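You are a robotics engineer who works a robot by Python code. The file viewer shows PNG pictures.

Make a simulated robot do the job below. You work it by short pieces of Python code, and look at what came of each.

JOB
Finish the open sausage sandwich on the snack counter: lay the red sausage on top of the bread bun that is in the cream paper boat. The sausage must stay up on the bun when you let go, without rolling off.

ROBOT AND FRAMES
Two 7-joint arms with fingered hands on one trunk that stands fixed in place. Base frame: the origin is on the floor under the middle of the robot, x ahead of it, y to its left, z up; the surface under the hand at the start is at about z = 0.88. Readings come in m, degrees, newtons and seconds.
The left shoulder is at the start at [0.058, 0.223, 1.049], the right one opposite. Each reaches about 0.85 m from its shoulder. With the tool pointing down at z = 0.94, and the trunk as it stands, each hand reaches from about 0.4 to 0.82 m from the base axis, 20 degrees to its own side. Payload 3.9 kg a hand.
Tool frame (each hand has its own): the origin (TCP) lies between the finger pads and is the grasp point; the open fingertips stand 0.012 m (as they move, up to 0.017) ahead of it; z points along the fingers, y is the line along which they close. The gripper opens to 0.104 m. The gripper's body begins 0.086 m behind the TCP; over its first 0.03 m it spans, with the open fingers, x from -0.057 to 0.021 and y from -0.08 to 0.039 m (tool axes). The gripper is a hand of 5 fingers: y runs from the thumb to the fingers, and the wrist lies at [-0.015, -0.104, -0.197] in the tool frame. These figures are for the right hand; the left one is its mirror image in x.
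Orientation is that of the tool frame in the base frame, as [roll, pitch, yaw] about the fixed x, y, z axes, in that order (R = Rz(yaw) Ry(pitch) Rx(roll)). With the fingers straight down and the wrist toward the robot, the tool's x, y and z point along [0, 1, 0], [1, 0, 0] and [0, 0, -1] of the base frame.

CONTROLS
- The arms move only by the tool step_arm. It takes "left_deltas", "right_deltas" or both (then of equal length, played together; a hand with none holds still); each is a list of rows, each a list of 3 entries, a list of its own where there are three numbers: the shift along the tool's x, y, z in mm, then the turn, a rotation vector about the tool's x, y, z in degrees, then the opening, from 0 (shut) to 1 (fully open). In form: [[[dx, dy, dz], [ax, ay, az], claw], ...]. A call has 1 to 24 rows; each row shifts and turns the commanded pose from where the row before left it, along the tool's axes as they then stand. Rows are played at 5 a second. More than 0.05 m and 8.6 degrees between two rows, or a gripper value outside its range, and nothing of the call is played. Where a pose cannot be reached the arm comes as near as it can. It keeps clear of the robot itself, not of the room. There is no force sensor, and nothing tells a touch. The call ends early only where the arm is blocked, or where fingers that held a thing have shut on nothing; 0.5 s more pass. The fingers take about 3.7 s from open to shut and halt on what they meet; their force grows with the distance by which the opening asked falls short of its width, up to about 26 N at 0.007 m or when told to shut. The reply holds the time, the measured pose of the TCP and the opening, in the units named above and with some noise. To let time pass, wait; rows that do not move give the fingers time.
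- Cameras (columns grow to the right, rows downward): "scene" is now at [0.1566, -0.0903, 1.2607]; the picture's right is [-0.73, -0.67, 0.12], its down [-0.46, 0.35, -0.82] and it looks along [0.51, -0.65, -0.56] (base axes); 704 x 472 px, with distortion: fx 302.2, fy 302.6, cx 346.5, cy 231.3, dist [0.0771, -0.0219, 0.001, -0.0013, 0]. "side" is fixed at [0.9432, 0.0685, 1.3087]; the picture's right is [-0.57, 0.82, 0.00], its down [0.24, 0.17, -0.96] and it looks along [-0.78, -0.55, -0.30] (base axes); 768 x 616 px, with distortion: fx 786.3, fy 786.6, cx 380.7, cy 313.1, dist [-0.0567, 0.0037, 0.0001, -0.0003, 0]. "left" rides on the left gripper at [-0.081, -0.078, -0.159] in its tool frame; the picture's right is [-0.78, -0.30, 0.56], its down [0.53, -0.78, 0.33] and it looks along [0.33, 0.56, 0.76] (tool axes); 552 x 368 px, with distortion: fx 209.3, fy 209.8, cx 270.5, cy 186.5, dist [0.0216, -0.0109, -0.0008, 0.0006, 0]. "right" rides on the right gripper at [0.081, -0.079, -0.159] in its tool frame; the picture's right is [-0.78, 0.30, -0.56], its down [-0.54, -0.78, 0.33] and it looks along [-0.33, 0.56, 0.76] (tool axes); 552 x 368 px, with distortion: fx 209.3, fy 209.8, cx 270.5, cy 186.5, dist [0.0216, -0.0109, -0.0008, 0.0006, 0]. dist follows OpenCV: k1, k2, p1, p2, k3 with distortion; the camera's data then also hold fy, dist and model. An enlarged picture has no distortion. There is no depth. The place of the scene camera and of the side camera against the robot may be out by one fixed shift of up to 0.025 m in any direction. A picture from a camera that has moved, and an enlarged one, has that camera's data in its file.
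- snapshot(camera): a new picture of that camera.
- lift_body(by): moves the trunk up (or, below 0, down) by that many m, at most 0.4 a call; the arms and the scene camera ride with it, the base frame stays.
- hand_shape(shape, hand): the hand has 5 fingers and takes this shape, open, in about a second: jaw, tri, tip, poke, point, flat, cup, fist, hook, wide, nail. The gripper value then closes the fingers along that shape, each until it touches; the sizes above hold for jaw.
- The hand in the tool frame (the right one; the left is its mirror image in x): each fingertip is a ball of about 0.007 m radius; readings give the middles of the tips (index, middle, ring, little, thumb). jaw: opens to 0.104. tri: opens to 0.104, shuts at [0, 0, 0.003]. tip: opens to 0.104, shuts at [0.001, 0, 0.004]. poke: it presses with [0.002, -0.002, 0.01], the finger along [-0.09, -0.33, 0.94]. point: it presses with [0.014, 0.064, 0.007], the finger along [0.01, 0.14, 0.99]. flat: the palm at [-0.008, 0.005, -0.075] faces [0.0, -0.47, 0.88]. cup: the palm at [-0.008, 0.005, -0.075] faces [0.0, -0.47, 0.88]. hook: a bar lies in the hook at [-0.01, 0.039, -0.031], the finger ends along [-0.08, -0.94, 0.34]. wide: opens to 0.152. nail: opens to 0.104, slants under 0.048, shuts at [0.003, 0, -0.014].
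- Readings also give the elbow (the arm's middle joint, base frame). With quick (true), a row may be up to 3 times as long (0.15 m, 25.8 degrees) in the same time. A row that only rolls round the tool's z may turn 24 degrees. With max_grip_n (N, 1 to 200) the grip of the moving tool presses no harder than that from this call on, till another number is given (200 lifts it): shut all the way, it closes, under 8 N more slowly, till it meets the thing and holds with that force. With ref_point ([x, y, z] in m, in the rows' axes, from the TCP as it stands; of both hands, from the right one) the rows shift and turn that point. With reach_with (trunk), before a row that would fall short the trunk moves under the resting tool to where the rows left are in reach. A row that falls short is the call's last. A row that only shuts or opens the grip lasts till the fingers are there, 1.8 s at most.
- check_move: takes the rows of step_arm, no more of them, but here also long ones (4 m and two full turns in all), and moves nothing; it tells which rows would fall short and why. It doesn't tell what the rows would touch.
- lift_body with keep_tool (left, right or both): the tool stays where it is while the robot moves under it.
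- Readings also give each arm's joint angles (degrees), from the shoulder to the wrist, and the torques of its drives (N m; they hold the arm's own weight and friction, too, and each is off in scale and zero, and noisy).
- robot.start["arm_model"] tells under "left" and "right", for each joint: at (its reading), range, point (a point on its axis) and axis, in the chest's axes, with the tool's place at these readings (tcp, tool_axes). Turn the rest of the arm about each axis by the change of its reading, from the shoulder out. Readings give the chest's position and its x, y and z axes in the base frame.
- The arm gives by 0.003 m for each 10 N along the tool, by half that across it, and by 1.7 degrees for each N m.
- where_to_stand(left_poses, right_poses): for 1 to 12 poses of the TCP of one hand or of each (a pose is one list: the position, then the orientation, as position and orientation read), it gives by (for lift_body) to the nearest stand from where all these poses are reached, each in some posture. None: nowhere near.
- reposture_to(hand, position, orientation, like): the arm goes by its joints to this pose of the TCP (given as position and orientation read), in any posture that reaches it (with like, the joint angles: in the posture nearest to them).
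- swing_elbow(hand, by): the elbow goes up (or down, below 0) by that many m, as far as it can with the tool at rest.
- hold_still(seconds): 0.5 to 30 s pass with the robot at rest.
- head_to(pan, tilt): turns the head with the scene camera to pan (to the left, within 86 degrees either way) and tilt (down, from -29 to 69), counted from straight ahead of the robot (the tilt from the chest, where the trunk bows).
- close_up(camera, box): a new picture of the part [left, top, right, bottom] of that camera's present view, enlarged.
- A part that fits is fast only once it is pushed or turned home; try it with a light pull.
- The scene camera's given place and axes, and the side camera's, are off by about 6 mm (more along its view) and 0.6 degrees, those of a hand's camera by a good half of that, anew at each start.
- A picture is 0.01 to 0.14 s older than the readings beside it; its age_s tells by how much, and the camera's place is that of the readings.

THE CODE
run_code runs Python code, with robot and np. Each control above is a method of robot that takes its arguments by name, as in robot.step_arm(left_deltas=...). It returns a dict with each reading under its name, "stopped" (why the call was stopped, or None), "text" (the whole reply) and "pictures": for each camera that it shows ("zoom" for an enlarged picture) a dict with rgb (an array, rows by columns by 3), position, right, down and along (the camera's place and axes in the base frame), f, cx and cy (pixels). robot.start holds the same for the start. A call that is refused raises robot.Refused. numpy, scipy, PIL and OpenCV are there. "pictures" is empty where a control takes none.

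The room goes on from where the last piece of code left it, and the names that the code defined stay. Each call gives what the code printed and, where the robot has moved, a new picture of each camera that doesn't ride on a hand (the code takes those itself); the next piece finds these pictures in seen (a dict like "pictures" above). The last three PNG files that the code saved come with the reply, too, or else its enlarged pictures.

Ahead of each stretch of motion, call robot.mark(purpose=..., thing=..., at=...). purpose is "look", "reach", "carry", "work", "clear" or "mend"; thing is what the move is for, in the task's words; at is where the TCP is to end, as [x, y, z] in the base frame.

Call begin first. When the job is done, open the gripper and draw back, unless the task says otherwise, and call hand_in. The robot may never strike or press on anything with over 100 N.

Request:
begin()

```text
The code runs in /workdir/runs/start0.
time: 0.0
left_position: [0.4368, -0.0216, 1.1297]
left_orientation: [-179.9, -0.1, 89.9]
left_width: 0.1037
left_shape: jaw
left_fingertips: [[-0.006, 0.058, 0.0034], [0.0103, 0.0593, 0.0041], [0.0278, 0.06, 0.0], [0.0429, 0.0567, -0.0191], [-0.0003, -0.0589, 0.0022]]
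left_joint angles: [123.3, 10.4, -63.0, 96.2, 78.4, -115.2, 80.1]
left_joint torques: [15.17, 2.58, 4.77, -2.81, -1.02, 0.42, 0.01]
left_elbow: [0.3534, 0.2646, 1.186]
right_position: [0.3317, -0.4052, 1.0774]
right_orientation: [-179.9, -0.1, 90.0]
right_width: 0.1037
right_shape: jaw
right_fingertips: [[0.0059, 0.0589, 0.0027], [-0.0103, 0.0591, 0.0044], [-0.0282, 0.0597, -0.0004], [-0.0429, 0.0568, -0.0198], [0.0004, -0.059, 0.0019]]
right_joint angles: [15.0, 87.8, 49.1, 121.4, 97.6, -105.8, 31.0]
right_joint torques: [1.8, 9.14, 2.85, -1.4, -0.21, 0.62, 0.1]
right_elbow: [0.072, -0.5471, 1.0527]
trunk travel left (down, up): [-0.174, 0.218]
chest position: [0.0206, -0.0025, 1.0562]
chest axes: [[0.9855, 0.0003, -0.1696], [0.0, 1.0, 0.002], [0.1696, -0.002, 0.9855]]
head pan, tilt: [-47.7, 27.7]
at 0 s; pictures: scene, side
```

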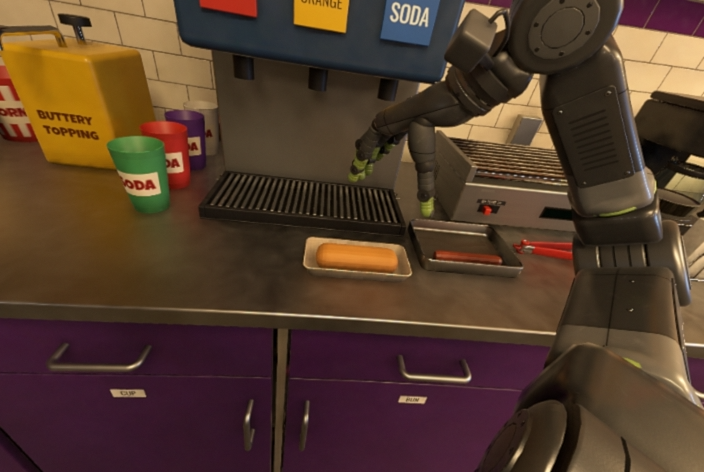

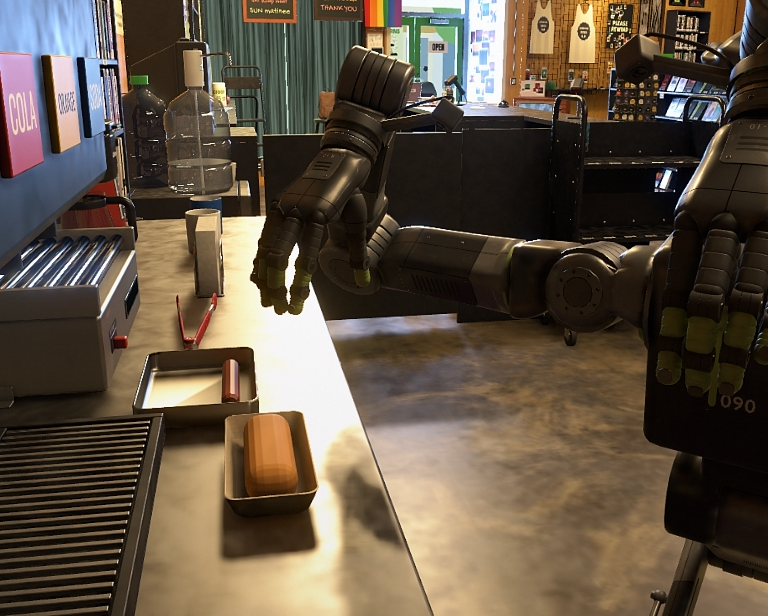

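```python
from PIL import Image
import cv2, json
print(robot.start.keys())
print(robot.start['arm_model'])
for k,v in robot.start['pictures'].items():
    print(k,{a:b for a,b in v.items() if a!='rgb'})
z1=robot.close_up(camera='scene',box=[285,195,415,305])
z2=robot.close_up(camera='scene',box=[400,195,540,305])
z3=robot.close_up(camera='side',box=[120,320,340,540])
for i,z in enumerate([z1,z2,z3]):
    p=z['pictures']['zoom']; print({a:b for a,b in p.items() if a!='rgb'}, p['rgb'].shape)
    Image.fromarray(p['rgb']).save(f'z{i}.png')
```

```text
dict_keys(['stopped', 'text', 'time', 'left_position', 'left_orientation', 'left_width', 'left_shape', 'left_fingertips', 'left_joint angles', 'left_joint torques', 'left_elbow', 'right_position', 'right_orientation', 'right_width', 'right_shape', 'right_fingertips', 'right_joint angles', 'right_joint torques', 'right_elbow', 'trunk travel left (down, up)', 'chest position', 'chest axes', 'head pan, tilt', 'pictures', 'arm_model'])
{'left': {'at': [123.34, 10.36, -63.04, 96.19, 78.39, -115.17, 80.11], 'range': [[-66.0, 170.0], [-23.0, 147.0], [-147.0, 147.0], [2.0, 144.0], [-164.0, 164.0], [-115.0, 115.0], [-172.0, 172.0]], 'point': [[0.039, 0.1557, 0.0002], [0.039, 0.2252, 0.0], [0.1198, 0.2429, 0.0532], [0.3058, 0.2668, 0.1866], [0.3022, 0.1824, 0.2378], [0.2602, -0.0007, 0.3216], [0.3003, -0.0008, 0.2839]], 'axis': [[-0.0003, -1.0, 0.002], [-0.5503, 0.0019, 0.835], [-0.8214, -0.1806, -0.541], [0.5584, -0.4475, -0.6985], [0.2038, 0.8902, -0.4074], [-0.6753, -0.1735, -0.7169], [-0.7282, 0.0026, 0.6853]], 'slides': [False, False, False, False, False, False, False], 'tcp': [0.3965, -0.0163, 0.1449], 'tool_axes': [[0.0008, 1.0, -0.003], [0.9856, -0.0002, 0.1691], [0.1691, -0.0031, -0.9856]]}, 'right': {'at': [15.04, 87.78, 49.09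, 121.42, 97.61, -105.81, 30.95], 'range': [[-66.0, 170.0], [-23.0, 147.0], [-147.0, 147.0], [2.0, 144.0], [-164.0, 164.0], [-115.0, 115.0], [-172.0, 172.0]], 'point': [[0.0389, -0.1514, 0.0008], [0.0389, -0.2209, 0.0009], [0.0398, -0.3191, -0.0025], [0.0508, -0.5488, 0.0074], [0.091, -0.518, 0.0922], [0.1664, -0.4158, 0.2539], [0.2064, -0.4159, 0.2162]], 'axis': [[-0.0003, -1.0, 0.002], [-0.9655, -0.0002, -0.2604], [0.0097, -0.9993, -0.0353], [-0.9, -0.0242, 0.4351], [0.3667, 0.4974, 0.7862], [0.3526, -0.8563, 0.3773], [0.7285, -0.0019, -0.6851]], 'slides': [False, False, False, False, False, False, False], 'tcp': [0.3027, -0.4013, 0.0771], 'tool_axes': [[-0.0003, 1.0, -0.0031], [0.9855, 0.0008, 0.1695], [0.1695, -0.003, -0.9855]]}}
scene {'position': array([ 0.1566, -0.0903,  1.2607]), 'right': array([-0.7284, -0.6739,  0.1239]), 'down': array([-0.459 ,  0.3456, -0.8184]), 'along': array([ 0.5087, -0.653 , -0.5611]), 'f': 302.2, 'cx': 346.5, 'cy': 231.3, 'fy': 302.6, 'dist': array([ 0.0771, -0.0219,  0.001 , -0.0013,  0.    ]), 'model': 'radial', 'age_s': 0.097}
right {'position': array([ 0.255 , -0.3249,  1.235 ]), 'right': array([ 0.2974, -0.7765,  0.5557]), 'down': array([-0.7769, -0.535 , -0.3317]), 'along': array([ 0.5549, -0.3331, -0.7623]), 'f': 209.3, 'cx': 270.5, 'cy': 186.5, 'fy': 209.8, 'dist': array([ 0.0216, -0.0109, -0.0008,  0.0006,  0.    ]), 'model': 'radial', 'age_s': 0.097}
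left {'position': array([ 0.359 , -0.1022,  1.2881]), 'right': array([-0.296 , -0.7758, -0.5572]), 'down': array([-0.7779,  0.5343, -0.3307]), 'along': array([ 0.5542,  0.3357, -0.7617]), 'f': 209.3, 'cx': 270.5, 'cy': 186.5, 'fy': 209.8, 'dist': array([ 0.0216, -0.0109, -0.0008,  0.0006,  0.    ]), 'model': 'radial', 'age_s': 0.09}
side {'position': array([0.9432, 0.0685, 1.3087]), 'right': array([-0.5728,  0.8197,  0.    ]), 'down': array([ 0.2424,  0.1694, -0.9553]), 'along': array([-0.783 , -0.5472, -0.2958]), 'f': 786.3, 'cx': 380.7, 'cy': 313.1, 'fy': 786.6, 'dist': array([-0.0567,  0.0037,  0.0001, -0.0003,  0.    ]), 'model': 'radial', 'age_s': 0.084}
{'position': array([ 0.1566, -0.0903,  1.2607]), 'right': array([-0.7284, -0.6739,  0.1239]), 'down': array([-0.459 ,  0.3456, -0.8184]), 'along': array([ 0.5087, -0.653 , -0.5611]), 'f': 1308.1, 'cx': 336.8, 'cy': 156.6, 'age_s': 0.097} (474, 704, 3)
{'position': array([ 0.1566, -0.0903,  1.2607]), 'right': array([-0.7284, -0.6739,  0.1239]), 'down': array([-0.459 ,  0.3456, -0.8184]), 'along': array([ 0.5087, -0.653 , -0.5611]), 'f': 1310.9, 'cx': -173.0, 'cy': 156.6, 'age_s': 0.097} (474, 704, 3)
{'position': array([0.9432, 0.0685, 1.3087]), 'right': array([-0.5728,  0.8197,  0.    ]), 'down': array([ 0.2424,  0.1694, -0.9553]), 'along': array([-0.783 , -0.5472, -0.2958]), 'f': 2172.9, 'cx': 804.2, 'cy': -19.2, 'age_s': 0.084} (614, 768, 3)
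at 0 s; pictures: z0.png, z1.png, z2.png
```

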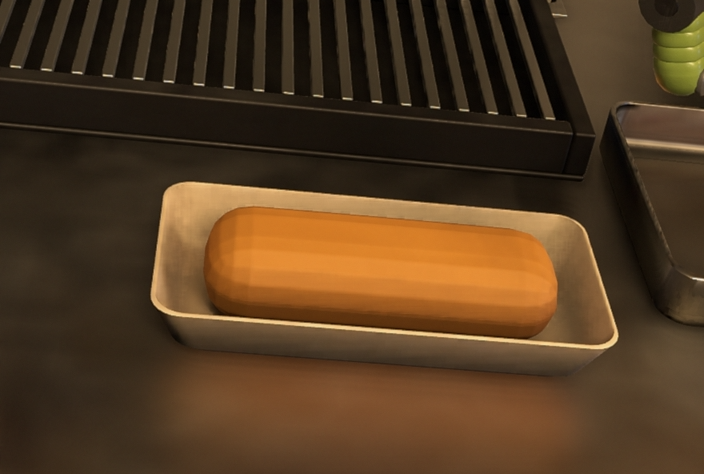

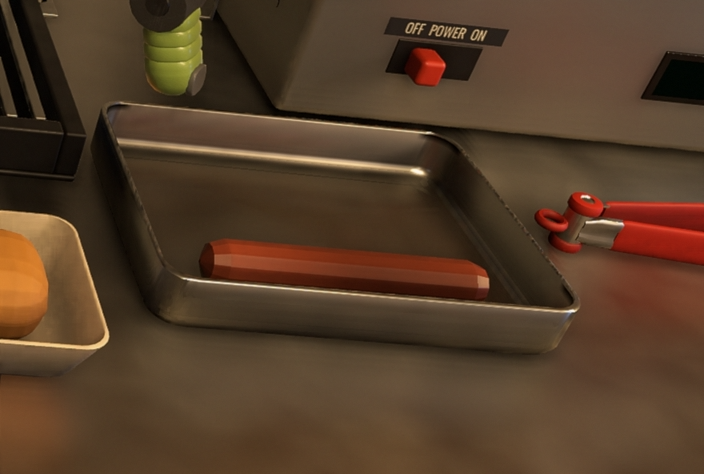

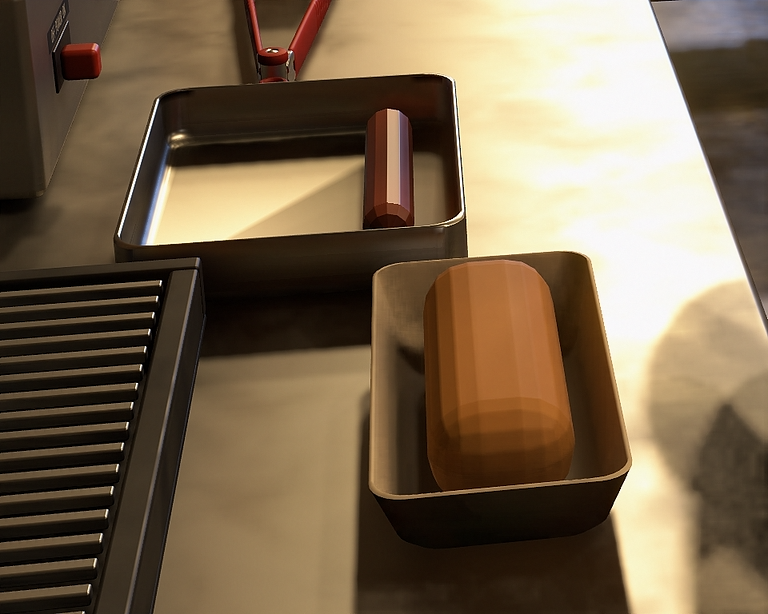

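```python
Z={'s_bun':z1['pictures']['zoom'],'s_sau':z2['pictures']['zoom'],'d_all':z3['pictures']['zoom']}
r=robot.snapshot(camera='right'); l=robot.snapshot(camera='left')
print(r['pictures'].keys())
Z['r0']=r['pictures']['right'];Z['l0']=l['pictures']['left']
def sv(p,name,s=1):
    im=Image.fromarray(p['rgb']); 
    if s!=1: im=im.resize((int(im.width*s),int(im.height*s)),Image.LANCZOS)
    im.save(name+'.png')
sv(Z['r0'],'r0',2);sv(Z['l0'],'l0',2)
Z['d_bun']=robot.close_up(camera='side',box=[200,400,340,525])['pictures']['zoom']; sv(Z['d_bun'],'d_bun')
```

```text
dict_keys(['right'])
at 0 s; pictures: r0.png, l0.png, d_bun.png
```

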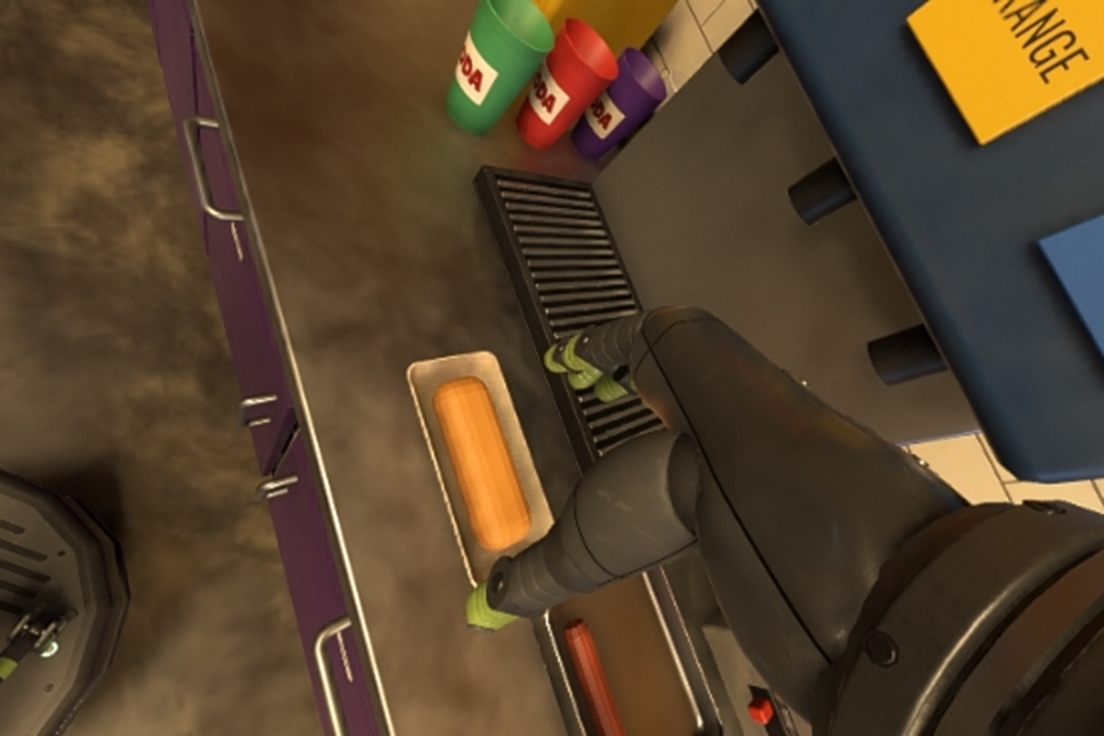

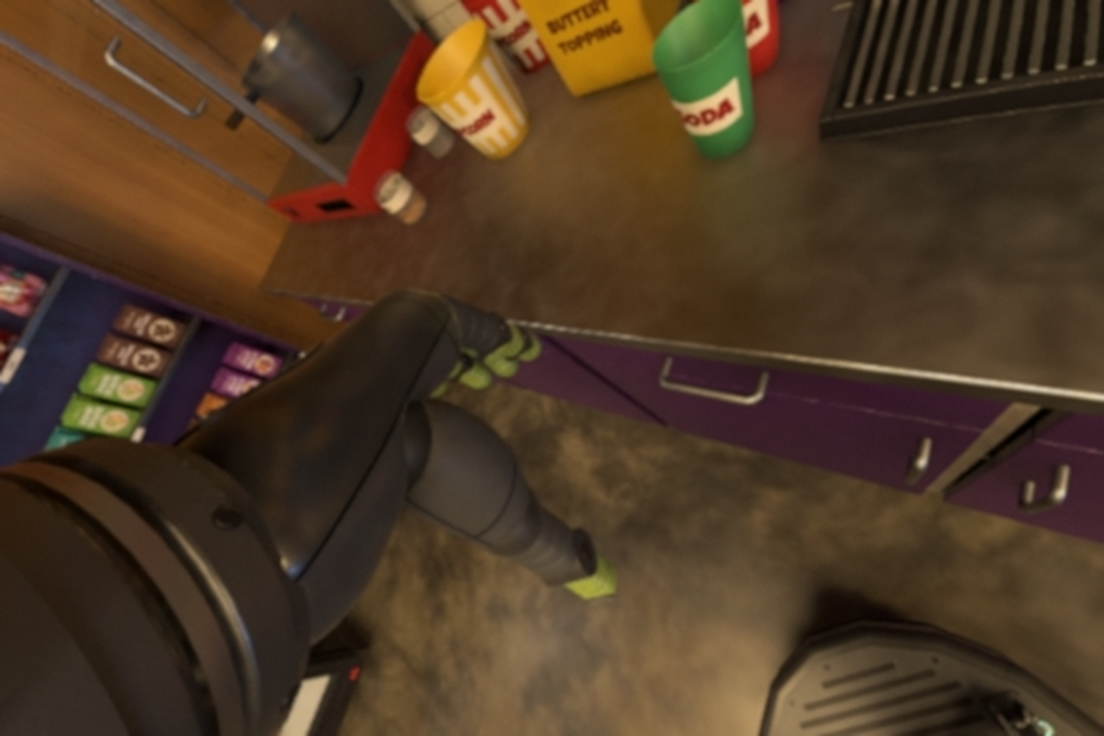

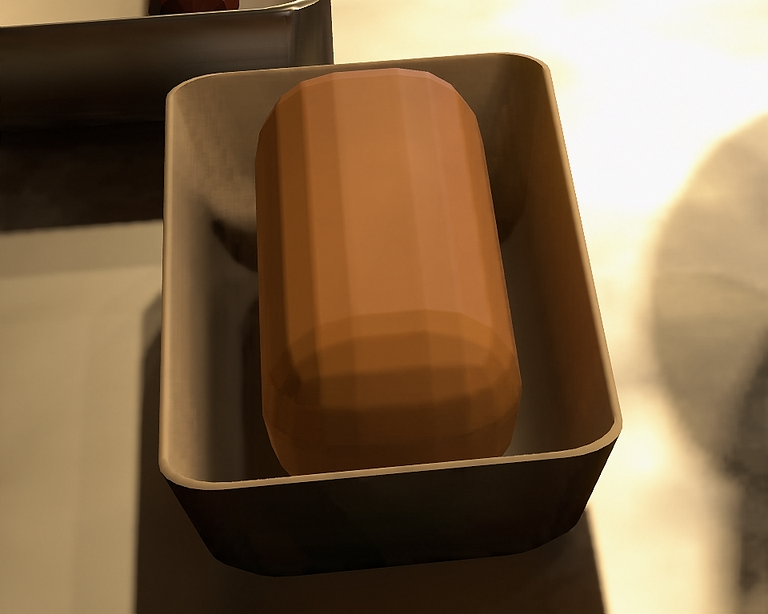

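```python
def zoom(cam,box,name):
    p=robot.close_up(camera=cam,box=box)['pictures']['zoom']; Z[name]=p; sv(p,name); return p
zoom('right',[180,165,300,305],'r_bun')
zoom('right',[255,275,375,368],'r_sau')
zoom('side',[125,320,270,435],'d_sau')
for k in ['r_bun','r_sau','d_sau','d_bun']: print(k,{a:b for a,b in Z[k].items() if a!='rgb'},Z[k]['rgb'].shape)
```

```text
r_bun {'position': array([ 0.255 , -0.3249,  1.235 ]), 'right': array([ 0.2974, -0.7765,  0.5557]), 'down': array([-0.7769, -0.535 , -0.3317]), 'along': array([ 0.5549, -0.3331, -0.7623]), 'f': 560.3, 'cx': 357.3, 'cy': 57.2, 'age_s': 0.097} (372, 552, 3)
r_sau {'position': array([ 0.255 , -0.3249,  1.235 ]), 'right': array([ 0.2974, -0.7765,  0.5557]), 'down': array([-0.7769, -0.535 , -0.3317]), 'along': array([ 0.5549, -0.3331, -0.7623]), 'f': 847.8, 'cx': 97.2, 'cy': -355.4, 'age_s': 0.097} (372, 552, 3)
d_sau {'position': array([0.9432, 0.0685, 1.3087]), 'right': array([-0.5728,  0.8197,  0.    ]), 'down': array([ 0.2424,  0.1694, -0.9553]), 'along': array([-0.783 , -0.5472, -0.2958]), 'f': 4116.2, 'cx': 1348.1, 'cy': -32.2, 'age_s': 0.084} (614, 768, 3)
d_bun {'position': array([0.9432, 0.0685, 1.3087]), 'right': array([-0.5728,  0.8197,  0.    ]), 'down': array([ 0.2424,  0.1694, -0.9553]), 'along': array([-0.783 , -0.5472, -0.2958]), 'f': 3821.7, 'cx': 925.0, 'cy': -422.5, 'age_s': 0.084} (614, 768, 3)
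at 0 s; pictures: r_bun.png, r_sau.png, d_sau.png
```

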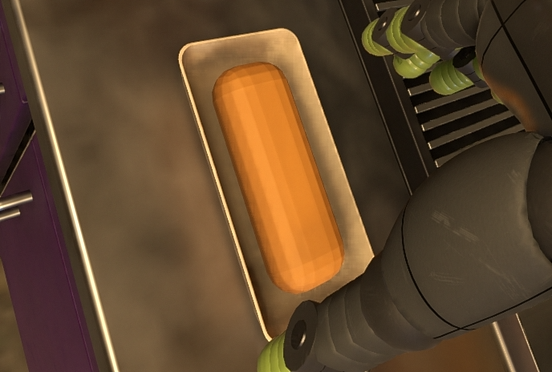

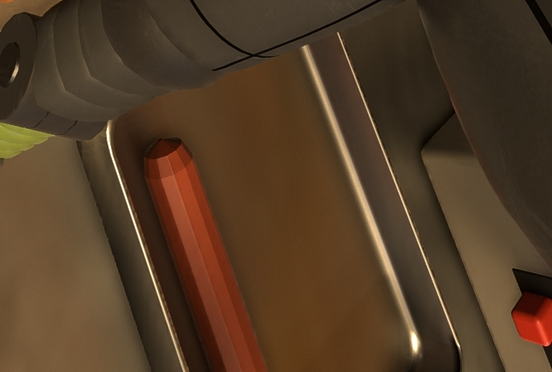

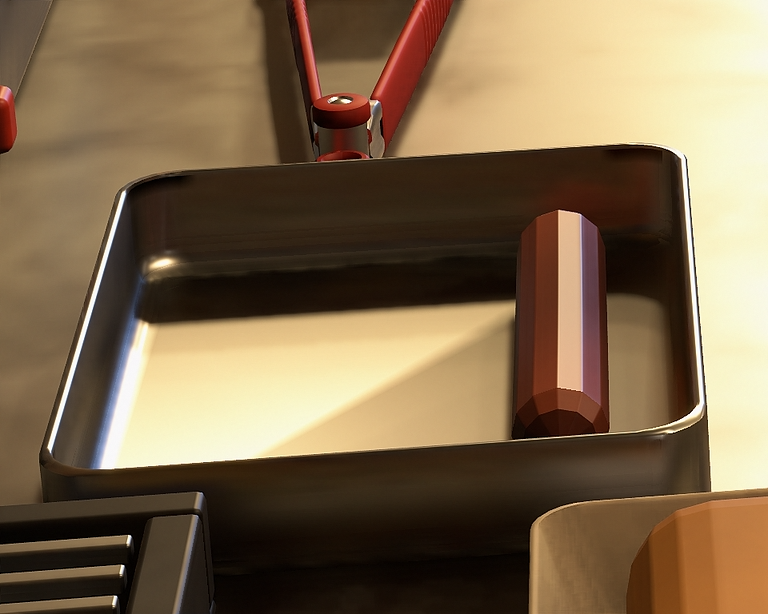

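```python
def ray(p,u,v):
    if 'dist' in p:
        K=np.array([[p['f'],0,p['cx']],[0,p.get('fy',p['f']),p['cy']],[0,0,1.]])
        x,y=cv2.undistortPoints(np.array([[[u,v]]],float),K,np.array(p['dist']))[0,0]
    else:
        x=(u-p['cx'])/p['f'];y=(v-p['cy'])/p['f']
    d=x*np.array(p['right'])+y*np.array(p['down'])+np.array(p['along'])
    return np.array(p['position']),d/np.linalg.norm(d)
def proj(p,X):
    X=np.atleast_2d(X)-np.array(p['position'])
    c=np.stack([X@np.array(p['right']),X@np.array(p['down']),X@np.array(p['along'])],1)
    if 'dist' in p:
        K=np.array([[p['f'],0,p['cx']],[0,p.get('fy',p['f']),p['cy']],[0,0,1.]])
        return cv2.projectPoints(c,np.zeros(3),np.zeros(3),K,np.array(p['dist']))[0][:,0]
    return np.stack([c[:,0]/c[:,2]*p['f']+p['cx'],c[:,1]/c[:,2]*p['f']+p['cy']],1)
def tri(obs):
    A=np.zeros((3,3));b=np.zeros(3);R=[]
    for k,u,v in obs:
        o,d=ray(Z[k],u,v);M=np.eye(3)-np.outer(d,d);A+=M;b+=M@o;R.append((o,M))
    X=np.linalg.solve(A,b)
    return X.round(4),[round(float(np.linalg.norm(M@(X-o)))*1000,1) for o,M in R]
def onz(k,u,v,z):
    o,d=ray(Z[k],u,v);return (o+d*(z-o[2])/d[2]).round(4)
np.set_printoptions(suppress=True,precision=4)
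P={'pivot':[('s_sau',586,199),('d_sau',340,100)],
'tip':[('d_sau',560,427),('r_sau',162,141),('s_sau',200,262)],
'b_LF':[('s_bun',168,187),('d_bun',168,480),('r_bun',294,32)],
'b_LN':[('s_bun',157,309),('d_bun',617,443),('r_bun',183,48)],
'b_RN':[('s_bun',613,344),('d_bun',545,57)],
'b_RF':[('s_bun',580,220),('d_bun',172,85)],
't_LF':[('s_sau',106,104),('d_sau',47,465)],
't_LN':[('s_sau',172,275),('d_sau',697,422),('r_sau',110,122)],
't_RN':[('s_sau',577,309),('d_sau',678,149)],
't_RF':[('s_sau',447,136),('d_sau',128,182)],
}
for k,o in P.items():
    print(k,tri(o))
    if len(o)==3:
        for i in range(3): print('    ',[o[j][0] for j in range(3) if j!=i],tri([o[j] for j in range(3) if j!=i]))
```

```text
pivot (array([ 0.2057, -0.7893,  0.9216]), [9.2, 9.2])
tip (array([ 0.3103, -0.5872,  0.9081]), [14.8, 13.2, 8.4])
     ['r_sau', 's_sau'] (array([ 0.3025, -0.5616,  0.923 ]), [6.7, 6.7])
     ['d_sau', 's_sau'] (array([ 0.3171, -0.5889,  0.9115]), [9.7, 9.7])
     ['d_sau', 'r_sau'] (array([ 0.3051, -0.5936,  0.9067]), [13.1, 13.1])
b_LF (array([ 0.4887, -0.4161,  0.918 ]), [9.4, 11.4, 13.5])
     ['d_bun', 'r_bun'] (array([ 0.4827, -0.4219,  0.9151]), [10.7, 10.7])
     ['s_bun', 'r_bun'] (array([ 0.4821, -0.4084,  0.9204]), [9.9, 9.9])
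     ['s_bun', 'd_bun'] (array([ 0.4966, -0.4146,  0.9241]), [6.7, 6.7])
b_LN (array([ 0.4283, -0.3557,  0.9211]), [8.4, 8.5, 11.7])
     ['d_bun', 'r_bun'] (array([ 0.4223, -0.3603,  0.9178]), [8.4, 8.4])
     ['s_bun', 'r_bun'] (array([ 0.422 , -0.3493,  0.9263]), [8.9, 8.9])
     ['s_bun', 'd_bun'] (array([ 0.4362, -0.3551,  0.9253]), [4.6, 4.6])
b_RN (array([ 0.3078, -0.4824,  0.9251]), [5.5, 5.5])
b_RF (array([ 0.3663, -0.5478,  0.9216]), [6.4, 6.4])
t_LF (array([ 0.4137, -0.6531,  0.9218]), [8.3, 8.3])
t_LN (array([ 0.3068, -0.5481,  0.9209]), [7.8, 11.6, 12.3])
     ['d_sau', 'r_sau'] (array([ 0.301 , -0.5544,  0.9182]), [10.7, 10.7])
     ['s_sau', 'r_sau'] (array([ 0.2997, -0.5264,  0.9357]), [7.0, 7.0])
     ['s_sau', 'd_sau'] (array([ 0.3139, -0.5489,  0.924 ]), [7.2, 7.2])
t_RN (array([ 0.1799, -0.6835,  0.9223]), [8.1, 8.1])
t_RF (array([ 0.2793, -0.7908,  0.9193]), [8.6, 8.6])
at 0 s; pictures: none, as the robot has not moved
```

```python
from scipy.spatial.transform import Rotation as Rot
S=robot.start
def Rof(o): return Rot.from_euler('xyz',o,degrees=True).as_matrix()
def tips(s,h): return np.array(s[h+'_position'])+np.array(s[h+'_fingertips'])@Rof(s[h+'_orientation']).T
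def draw(k,pts,name,col=(255,0,255),s=1):
    im=Z[k]['rgb'].copy()
    if s!=1: im=cv2.resize(im,None,fx=s,fy=s,interpolation=cv2.INTER_CUBIC)
    for u,v in proj(Z[k],pts): cv2.drawMarker(im,(int(round((u+.5)*s-.5)),int(round((v+.5)*s-.5))),col,cv2.MARKER_CROSS,10,1)
    Image.fromarray(im).save(name+'.png')
zoom('scene',[335,135,455,225],'s_hand')
zoom('side',[240,215,390,330],'d_hand')
zoom('side',[640,290,768,420],'d_lhand')
draw('s_hand',tips(S,'right'),'s_hand');draw('d_hand',tips(S,'right'),'d_hand');draw('d_lhand',tips(S,'left'),'d_lhand')
print(proj(Z['s_hand'],tips(S,'right')),proj(Z['d_hand'],tips(S,'right')),proj(Z['d_lhand'],tips(S,'left')),sep='\n')
```

```text
[[152.3743 273.4261]
 [189.6551 263.9602]
 [231.6281 231.7602]
 [284.5986 159.0576]
 [551.6779 461.1875]]
[[365.6142 570.2638]
 [299.8002 564.1323]
 [226.2451 525.0867]
 [175.4024 413.2598]
 [701.7559 420.7208]]
[[309.1505 503.915 ]
 [443.2077 542.9904]
 [600.5408 547.5596]
 [768.8303 417.0785]
 [561.7029 247.718 ]]
at 0 s; pictures: s_hand.png, d_hand.png, d_lhand.png
```

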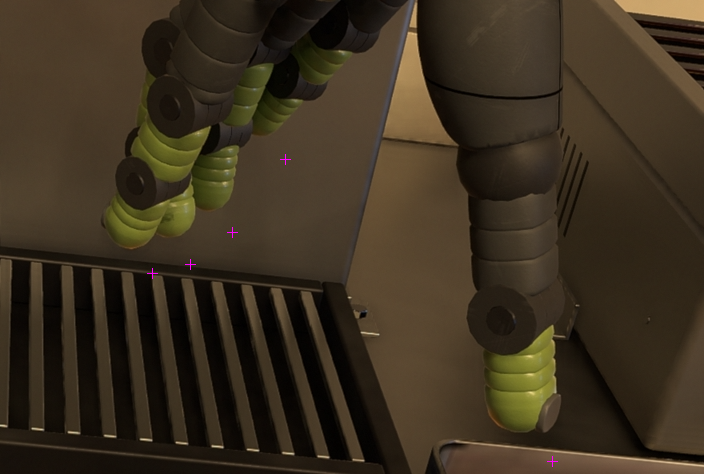

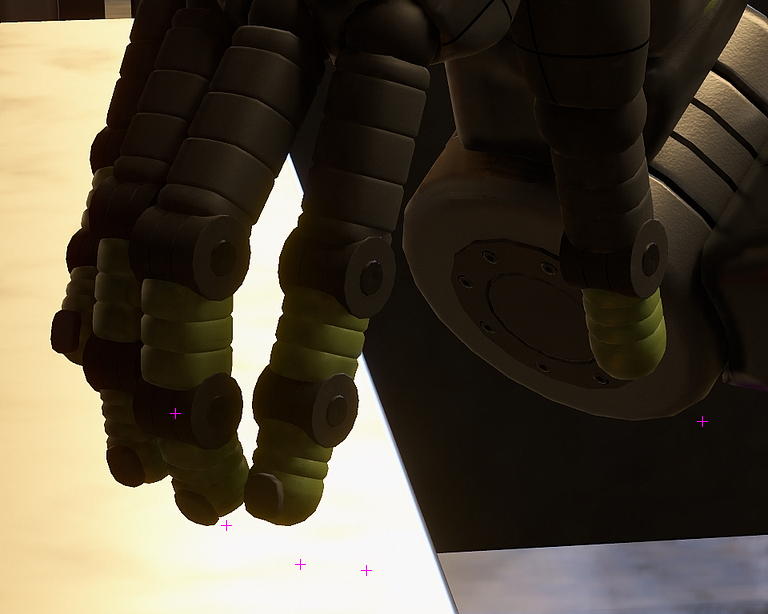

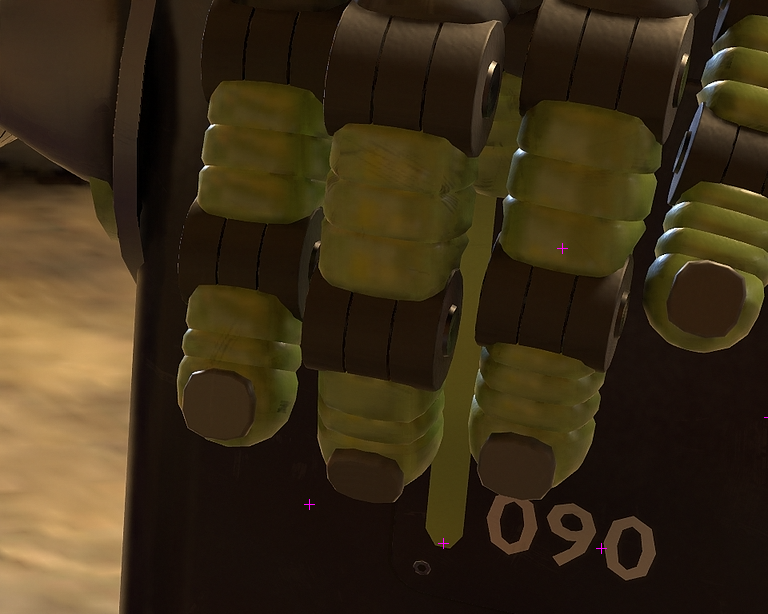

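```python
zoom('right',[215,155,330,325],'r_hand')
draw('r_hand',tips(S,'right'),'r_hand',s=2)
print(proj(Z['r_hand'],tips(S,'right')))
zoom('right',[220,60,480,235],'r_drip');sv(Z['r_drip'],'r_drip',2)
zoom('scene',[190,40,440,240],'s_drip');sv(Z['s_drip'],'s_drip',2)
```

```text
[[290.2178  43.4689]
 [313.1905  62.5414]
 [346.0496  77.6102]
 [394.676   85.7667]
 [209.4122 308.4194]]
at 0 s; pictures: r_hand.png, r_drip.png, s_drip.png
```

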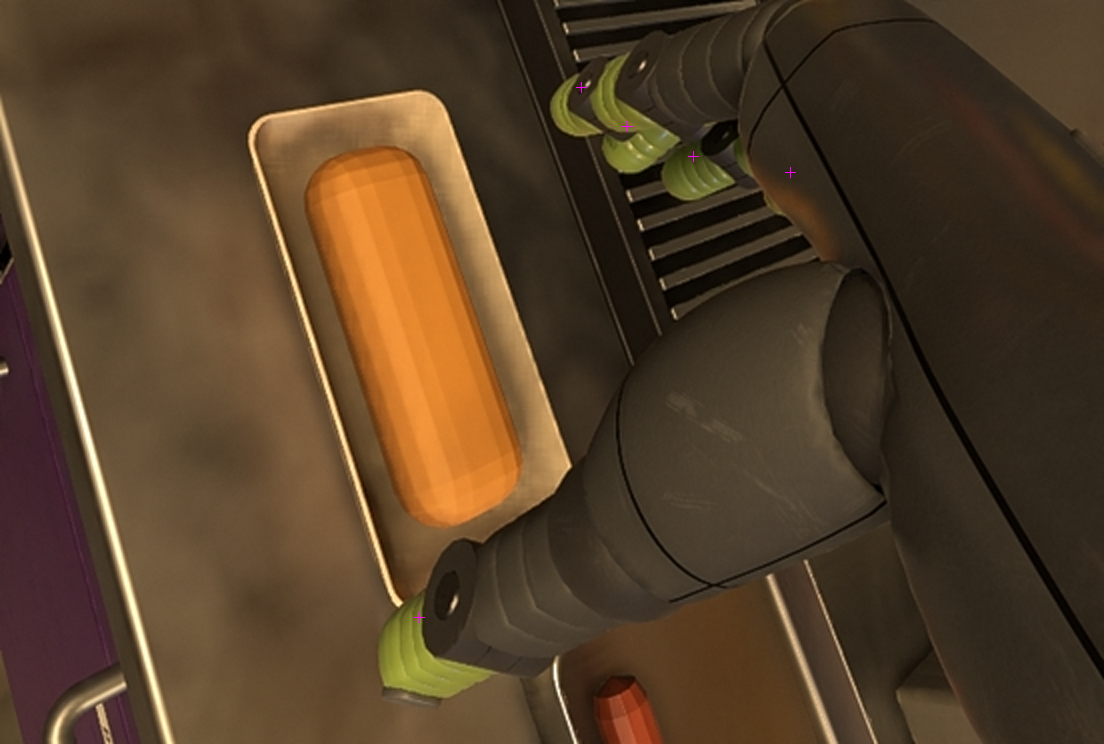

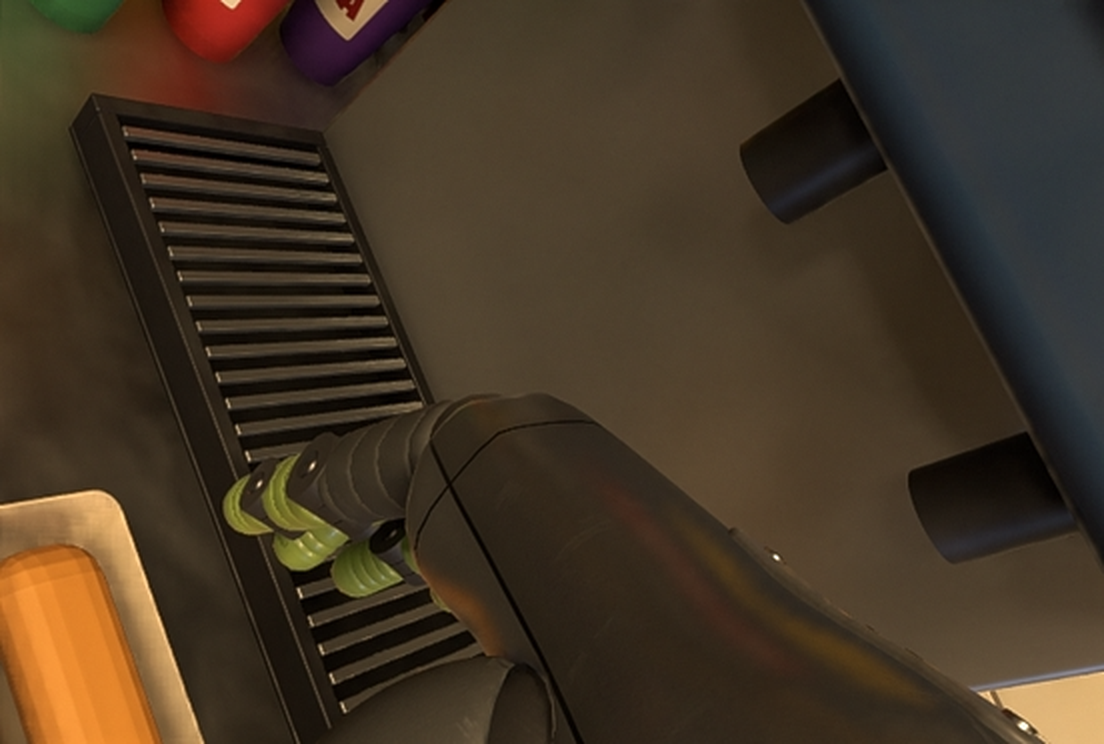

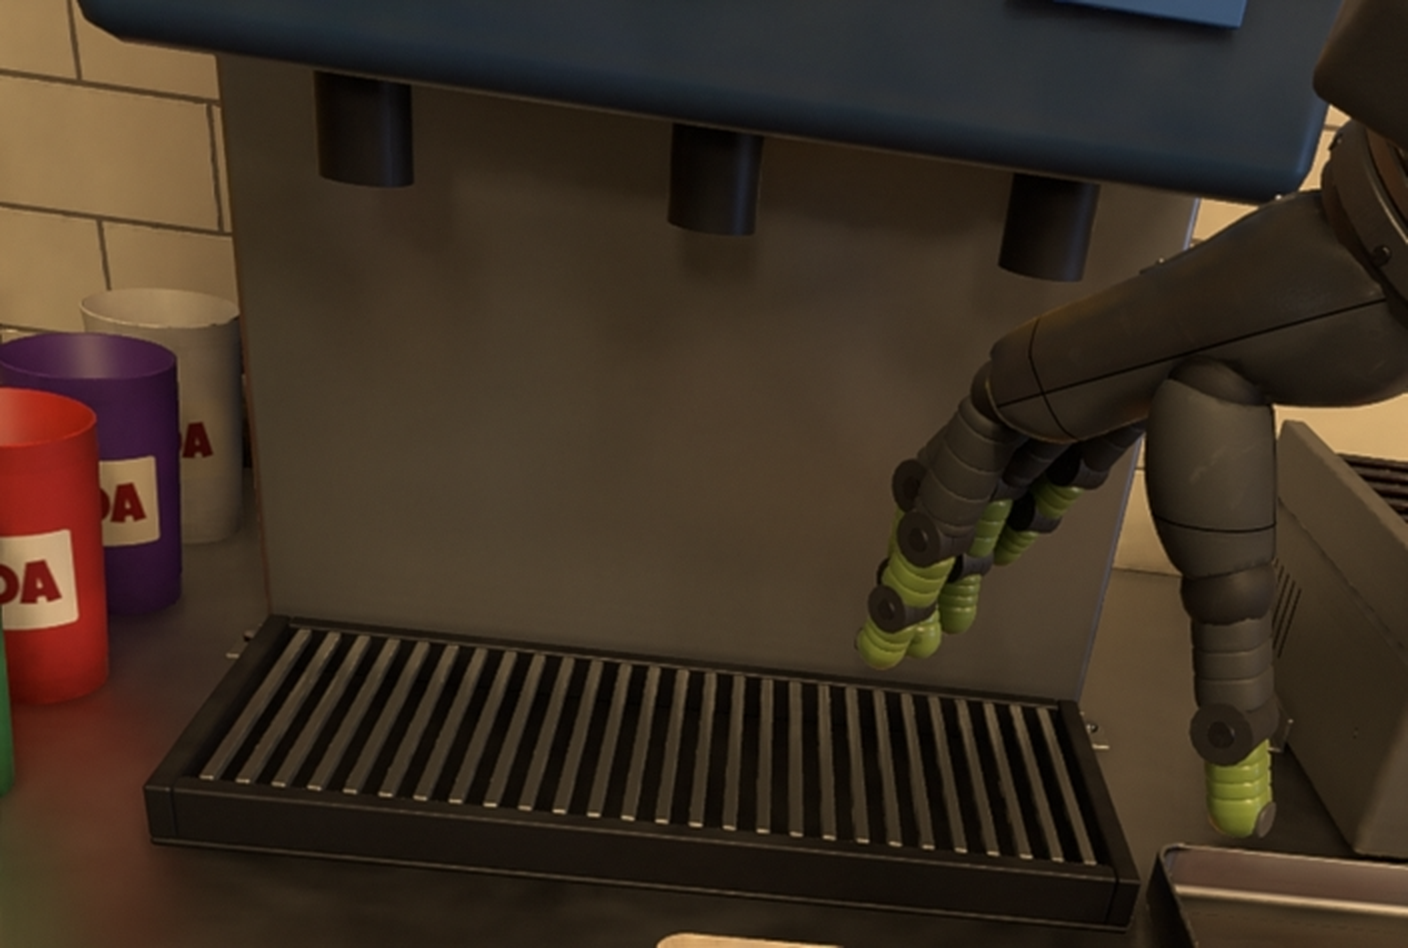

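```python
from scipy.optimize import least_squares
def h(k,u,v): return (k,(u+.5)/2-.5,(v+.5)/2-.5)
P.update({
'dr1':[h('r_drip',93,96),h('s_drip',146,788)],
'dr2':[h('r_drip',70,131),h('s_drip',152,842)],
'dr3':[h('r_drip',322,132),h('s_drip',273,616)],
'bar1':[h('r_drip',125,131),h('s_drip',206,777)],
'bar10':[h('r_drip',208,352),h('s_drip',525,808)],
'bar19':[h('r_drip',300,594),h('s_drip',829,837),('d_all',130,428)],
'bar22':[h('r_drip',333,679),h('s_drip',927,847),('d_all',143,369)],
'bar27':[h('s_drip',1089,862),('d_all',161,284)],
'dr4':[h('s_drip',1138,882),('d_all',200,259)],
'n2':[h('r_drip',762,187),h('s_drip',711,226)],
'n3':[h('r_drip',928,519),h('s_drip',1040,271)],
'thj':[h('r_hand',447,594),('s_hand',500,320),('d_hand',651,259)],
'pip':[h('r_hand',638,66),('s_hand',170,108),('d_hand',372,277)],
'dip':[('s_hand',133,182),('d_hand',336,411)],
})
TR=tips(S,'right');TL=tips(S,'left')
KN=[(TR[0],('s_hand',128,224)),(TR[1],('s_hand',172,215)),(TR[2],('s_hand',213,190)),(TR[3],('s_hand',268,117)),(TR[4],('s_hand',518,400)),
(TR[0],('d_hand',287,490)),(TR[1],('d_hand',209,487)),(TR[2],('d_hand',138,455)),(TR[4],('d_hand',627,345)),
(TL[0],('d_lhand',238,390)),(TL[1],('d_lhand',380,437)),(TL[2],('d_lhand',530,435)),(TL[3],('d_lhand',704,297)),
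(TR[0],h('r_hand',578,108)),(TR[1],h('r_hand',629,148)),(TR[2],h('r_hand',690,175)),(TR[4],h('r_hand',415,660))]
RAW=dict(Z)
def corr(p,c):
    A=np.stack([p['right'],p['down'],p['along']],1)
    q=dict(p);q['position']=np.array(p['position'])+A@c[:3]
    A2=A@Rot.from_rotvec(c[3:]).as_matrix()
    q['right'],q['down'],q['along']=A2.T
    return q
names=list(P)
def res(x):
    C={'s':x[0:6],'d':x[6:12],'r':x[12:18]};out=[]
    Q={k:corr(RAW[k],C[k[0]]) for k in RAW if k[0] in C}
    def e(X,o,sig):
        k,u,v=o;p=Q[k];d=(X-p['position'])@p['along']
        return (proj(p,X)[0]-[u,v])/p['f']*d/sig
    for i,n in enumerate(names):
        sig=0.0015 if n[:2] in('b_','t_','ti','n2','n3') else 0.0007
        for o in P[n]: out+=list(e(x[18+3*i:21+3*i],o,sig))
    for X,o in KN: out+=list(e(X,o,0.001))
    out+=list(C['s'][:3]/0.015)+list(C['d'][:3]/0.015)+list(C['r'][:3]/0.003)
    out+=list(C['s'][3:]/0.008)+list(C['d'][3:]/0.008)+list(C['r'][3:]/0.005)
    return np.array(out)
x0=np.concatenate([np.zeros(18)]+[tri(P[n])[0] for n in names])
sol=least_squares(res,x0,loss='soft_l1',x_scale=0.01)
x=sol.x;C={'s':x[0:6],'d':x[6:12],'r':x[12:18]}
print(C, np.abs(sol.fun).max(), sol.fun.std())
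for k in RAW:
    if k[0] in C: Z[k]=corr(RAW[k],C[k[0]])
for k in ['s_bun','d_bun','r_bun']: print(k,Z[k]['position']-RAW[k]['position'])
for n in names: print(n,tri(P[n]))
print(sol.fun[-18-2*len(KN):].round(1))
```

```text
{'s': array([ 0.0058,  0.0178, -0.004 ,  0.0088,  0.0012, -0.0106]), 'd': array([ 0.0094,  0.0123,  0.011 , -0.0035,  0.0068,  0.0025]), 'r': array([-0.0001, -0.0054,  0.0004,  0.0006,  0.0007, -0.0004])} 1.8106582185939557 0.5422089892139029
s_bun [-0.0144  0.0049 -0.0116]
d_bun [-0.0111  0.0038 -0.015 ]
r_bun [0.0044 0.0028 0.0014]
pivot (array([ 0.1941, -0.7789,  0.9129]), [0.1, 0.1])
tip (array([ 0.3047, -0.5824,  0.9003]), [2.5, 0.5, 2.3])
b_LF (array([ 0.484 , -0.4105,  0.9106]), [2.1, 1.5, 0.9])
b_LN (array([ 0.4246, -0.3506,  0.9117]), [0.6, 0.8, 1.1])
b_RN (array([ 0.2949, -0.4772,  0.9125]), [1.1, 1.1])
b_RF (array([ 0.3536, -0.5419,  0.91  ]), [0.3, 0.3])
t_LF (array([ 0.401 , -0.6459,  0.9114]), [1.1, 1.1])
t_LN (array([ 0.3013, -0.5438,  0.9123]), [0.7, 0.6, 1.1])
t_RN (array([ 0.1679, -0.6752,  0.9123]), [0.5, 0.5])
t_RF (array([ 0.2673, -0.7807,  0.9107]), [0.1, 0.1])
dr1 (array([ 0.69  , -0.3044,  0.912 ]), [0.1, 0.1])
dr2 (array([ 0.6902, -0.3039,  0.8848]), [0.6, 0.6])
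dr3 (array([ 0.8133, -0.4297,  0.9141]), [0.6, 0.6])
bar1 (array([ 0.6849, -0.3277,  0.9122]), [0.0, 0.0])
bar10 (array([ 0.59  , -0.4219,  0.9125]), [0.1, 0.1])
bar19 (array([ 0.4984, -0.5185,  0.9099]), [0.3, 0.6, 0.3])
bar22 (array([ 0.4669, -0.55  ,  0.9102]), [0.1, 0.2, 0.1])
bar27 (array([ 0.4144, -0.6029,  0.9105]), [0.1, 0.1])
dr4 (array([ 0.3903, -0.6071,  0.9112]), [0.1, 0.1])
n2 (array([ 0.6038, -0.5192,  1.14  ]), [1.0, 1.0])
n3 (array([ 0.5031, -0.6044,  1.1424]), [0.8, 0.8])
thj (array([ 0.2793, -0.3947,  1.0974]), [0.4, 0.0, 0.4])
pip (array([ 0.3758, -0.3886,  1.1141]), [0.2, 0.1, 0.1])
dip (array([ 0.3851, -0.3903,  1.0905]), [0.1, 0.1])
[ 0.9 -0.  -0.8  0.5 -0.5 -1.  -1.1 -0.5  0.7  0.8 -0.9  0.4  1.3 -0.
  0.7 -1.3  0.4  0.4  0.1  0.7 -0.6 -0.4  0.5  0.   0.1  0.2  0.6  0.6
 -0.6  0.   0.6  0.8  0.6 -1.5  0.4  1.2 -0.3  0.6  0.8  0.7 -0.  -1.8
  0.1  1.1  0.2 -1.3 -0.4  0.8  0.3  0.1  0.1 -0.1]
at 0 s; pictures: none, as the robot has not moved
```

```python
sil=[('d_sau',516,265),('d_sau',513,420),('d_sau',605,255),('d_sau',609,420),('r_sau',145,175),('r_sau',211,368),('r_sau',193,160),('r_sau',264,368),('s_sau',228,239),('s_sau',468,261)]
def cyl(x):
    c=np.array([0.26,x[0],x[1]]);a=np.array([np.cos(x[2]),np.sin(x[2]),0]);out=[]
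    for k,u,v in sil:
        o,d=ray(Z[k],u,v);n=np.cross(a,d);n/=np.linalg.norm(n);out.append((abs((o-c)@n)-x[3])*1000)
    return out
s=least_squares(cyl,[-0.625,0.897,np.pi/4,0.01],x_scale=0.01);print(s.x,np.degrees(s.x[2]),s.fun)
c=np.array([0.26,s.x[0],s.x[1]]);a=np.array([np.cos(s.x[2]),np.sin(s.x[2]),0])
def along(k,u,v,c,a):
    o,d=ray(Z[k],u,v);t=np.linalg.lstsq(np.stack([a,-d],1),o-c,rcond=None)[0];return c+a*t[0]
e1=along('s_sau',199,260,c,a);e2=along('s_sau',490,283,c,a);print(e1,e2,(e1+e2)/2,np.linalg.norm(e1-e2),along('r_sau',162,141,c,a))
SA=(e1+e2)/2;sa=a
n=np.array([a[1],-a[0],0])
for k,u,v in [('s_sau',200,280),('s_sau',550,308),('d_sau',688,180),('d_sau',702,400),('r_sau',112,145),('r_sau',183,368)]:
    X=onz(k,u,v,0.912);print(X,(X-SA)@n,(X-SA)@a)
zoom('side',[212,352,262,410],'d_sau2')
zoom('scene',[305,230,410,285],'s_bun2')
zoom('right',[208,183,272,280],'r_bun2');sv(Z['r_bun2'],'r_bun2',2)
for k in ['d_sau2','s_bun2','r_bun2']: RAW[k]=Z[k];Z[k]=corr(Z[k],C[k[0]])
```

```text
[-0.6285  0.897   0.7835  0.0111] 44.89163967860395 [ 0.5112  0.2176  0.3291  0.1535 -0.054  -0.4485 -0.3242 -0.7439  0.2813
  0.0778]
[ 0.3054 -0.5833  0.897 ] [ 0.2041 -0.6842  0.897 ] [ 0.2548 -0.6337  0.897 ] 0.14298077243297386 [ 0.3049 -0.5838  0.897 ]
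[ 0.2913 -0.5502  0.912 ] -0.03341352426264108 0.08482999008821653
[ 0.1768 -0.6665  0.912 ] -0.031832082969288536 -0.07836755598229173
[ 0.1843 -0.6559  0.912 ] -0.0340483153986325 -0.0655730917958116
[ 0.2905 -0.5515  0.912 ] -0.03305716315138287 0.08334573715883328
[ 0.2945 -0.549   0.912 ] -0.03200519739755849 0.08794392898310295
[ 0.2342 -0.6072  0.912 ] -0.033331647636773834 0.0041491169136026445
at 0 s; pictures: d_sau2.png, s_bun2.png, r_bun2.png
```

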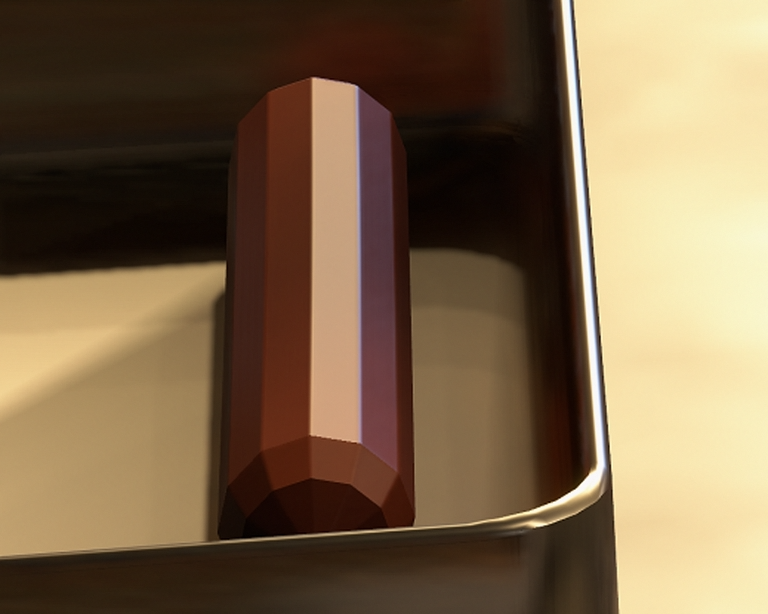

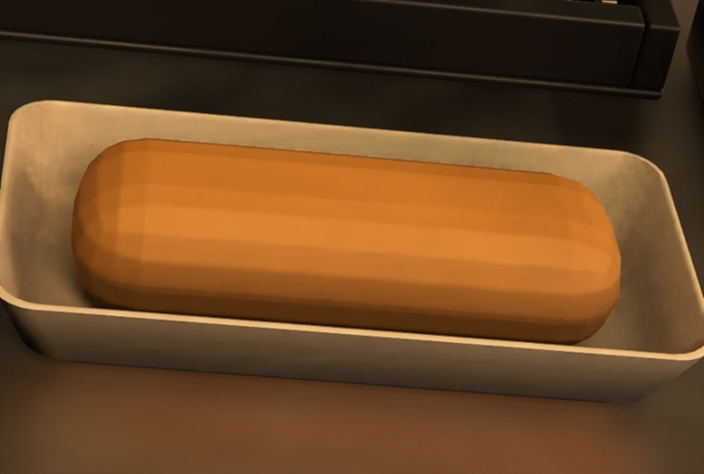

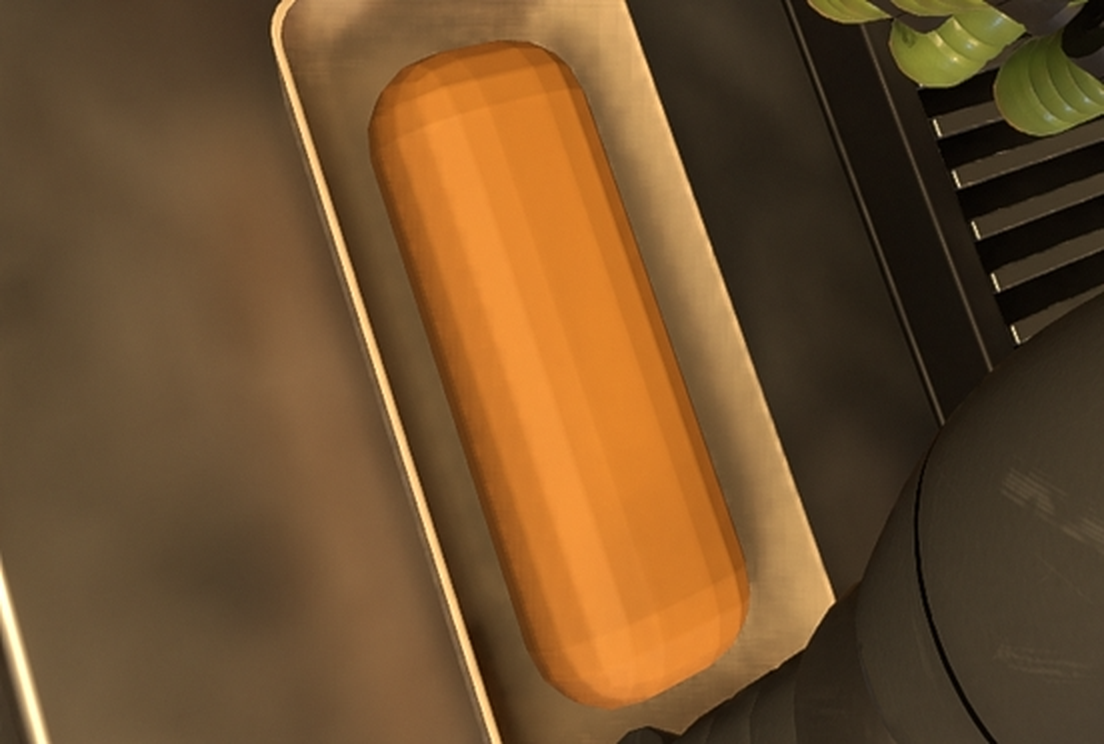

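```python
zoom('side',[232,408,308,500],'d_bun2');RAW['d_bun2']=Z['d_bun2'];Z['d_bun2']=corr(Z['d_bun2'],C['d'])
def enh(k,s=2,g=40,sig=1.5):
    im=Z[k]['rgb'].astype(np.float32).sum(2);im=cv2.GaussianBlur(np.log(im+30),(0,0),sig)
    gm=np.hypot(cv2.Sobel(im,cv2.CV_32F,1,0),cv2.Sobel(im,cv2.CV_32F,0,1))
    o=np.clip(gm*g*100,0,255).astype(np.uint8)
    Image.fromarray(cv2.resize(o,None,fx=s,fy=s,interpolation=cv2.INTER_CUBIC)).save('e_'+k+'.png')
enh('d_bun2');enh('s_bun2');enh('r_bun2',sig=1.0)
```

```text
at 0 s; pictures: e_d_bun2.png, e_s_bun2.png, e_r_bun2.png
```

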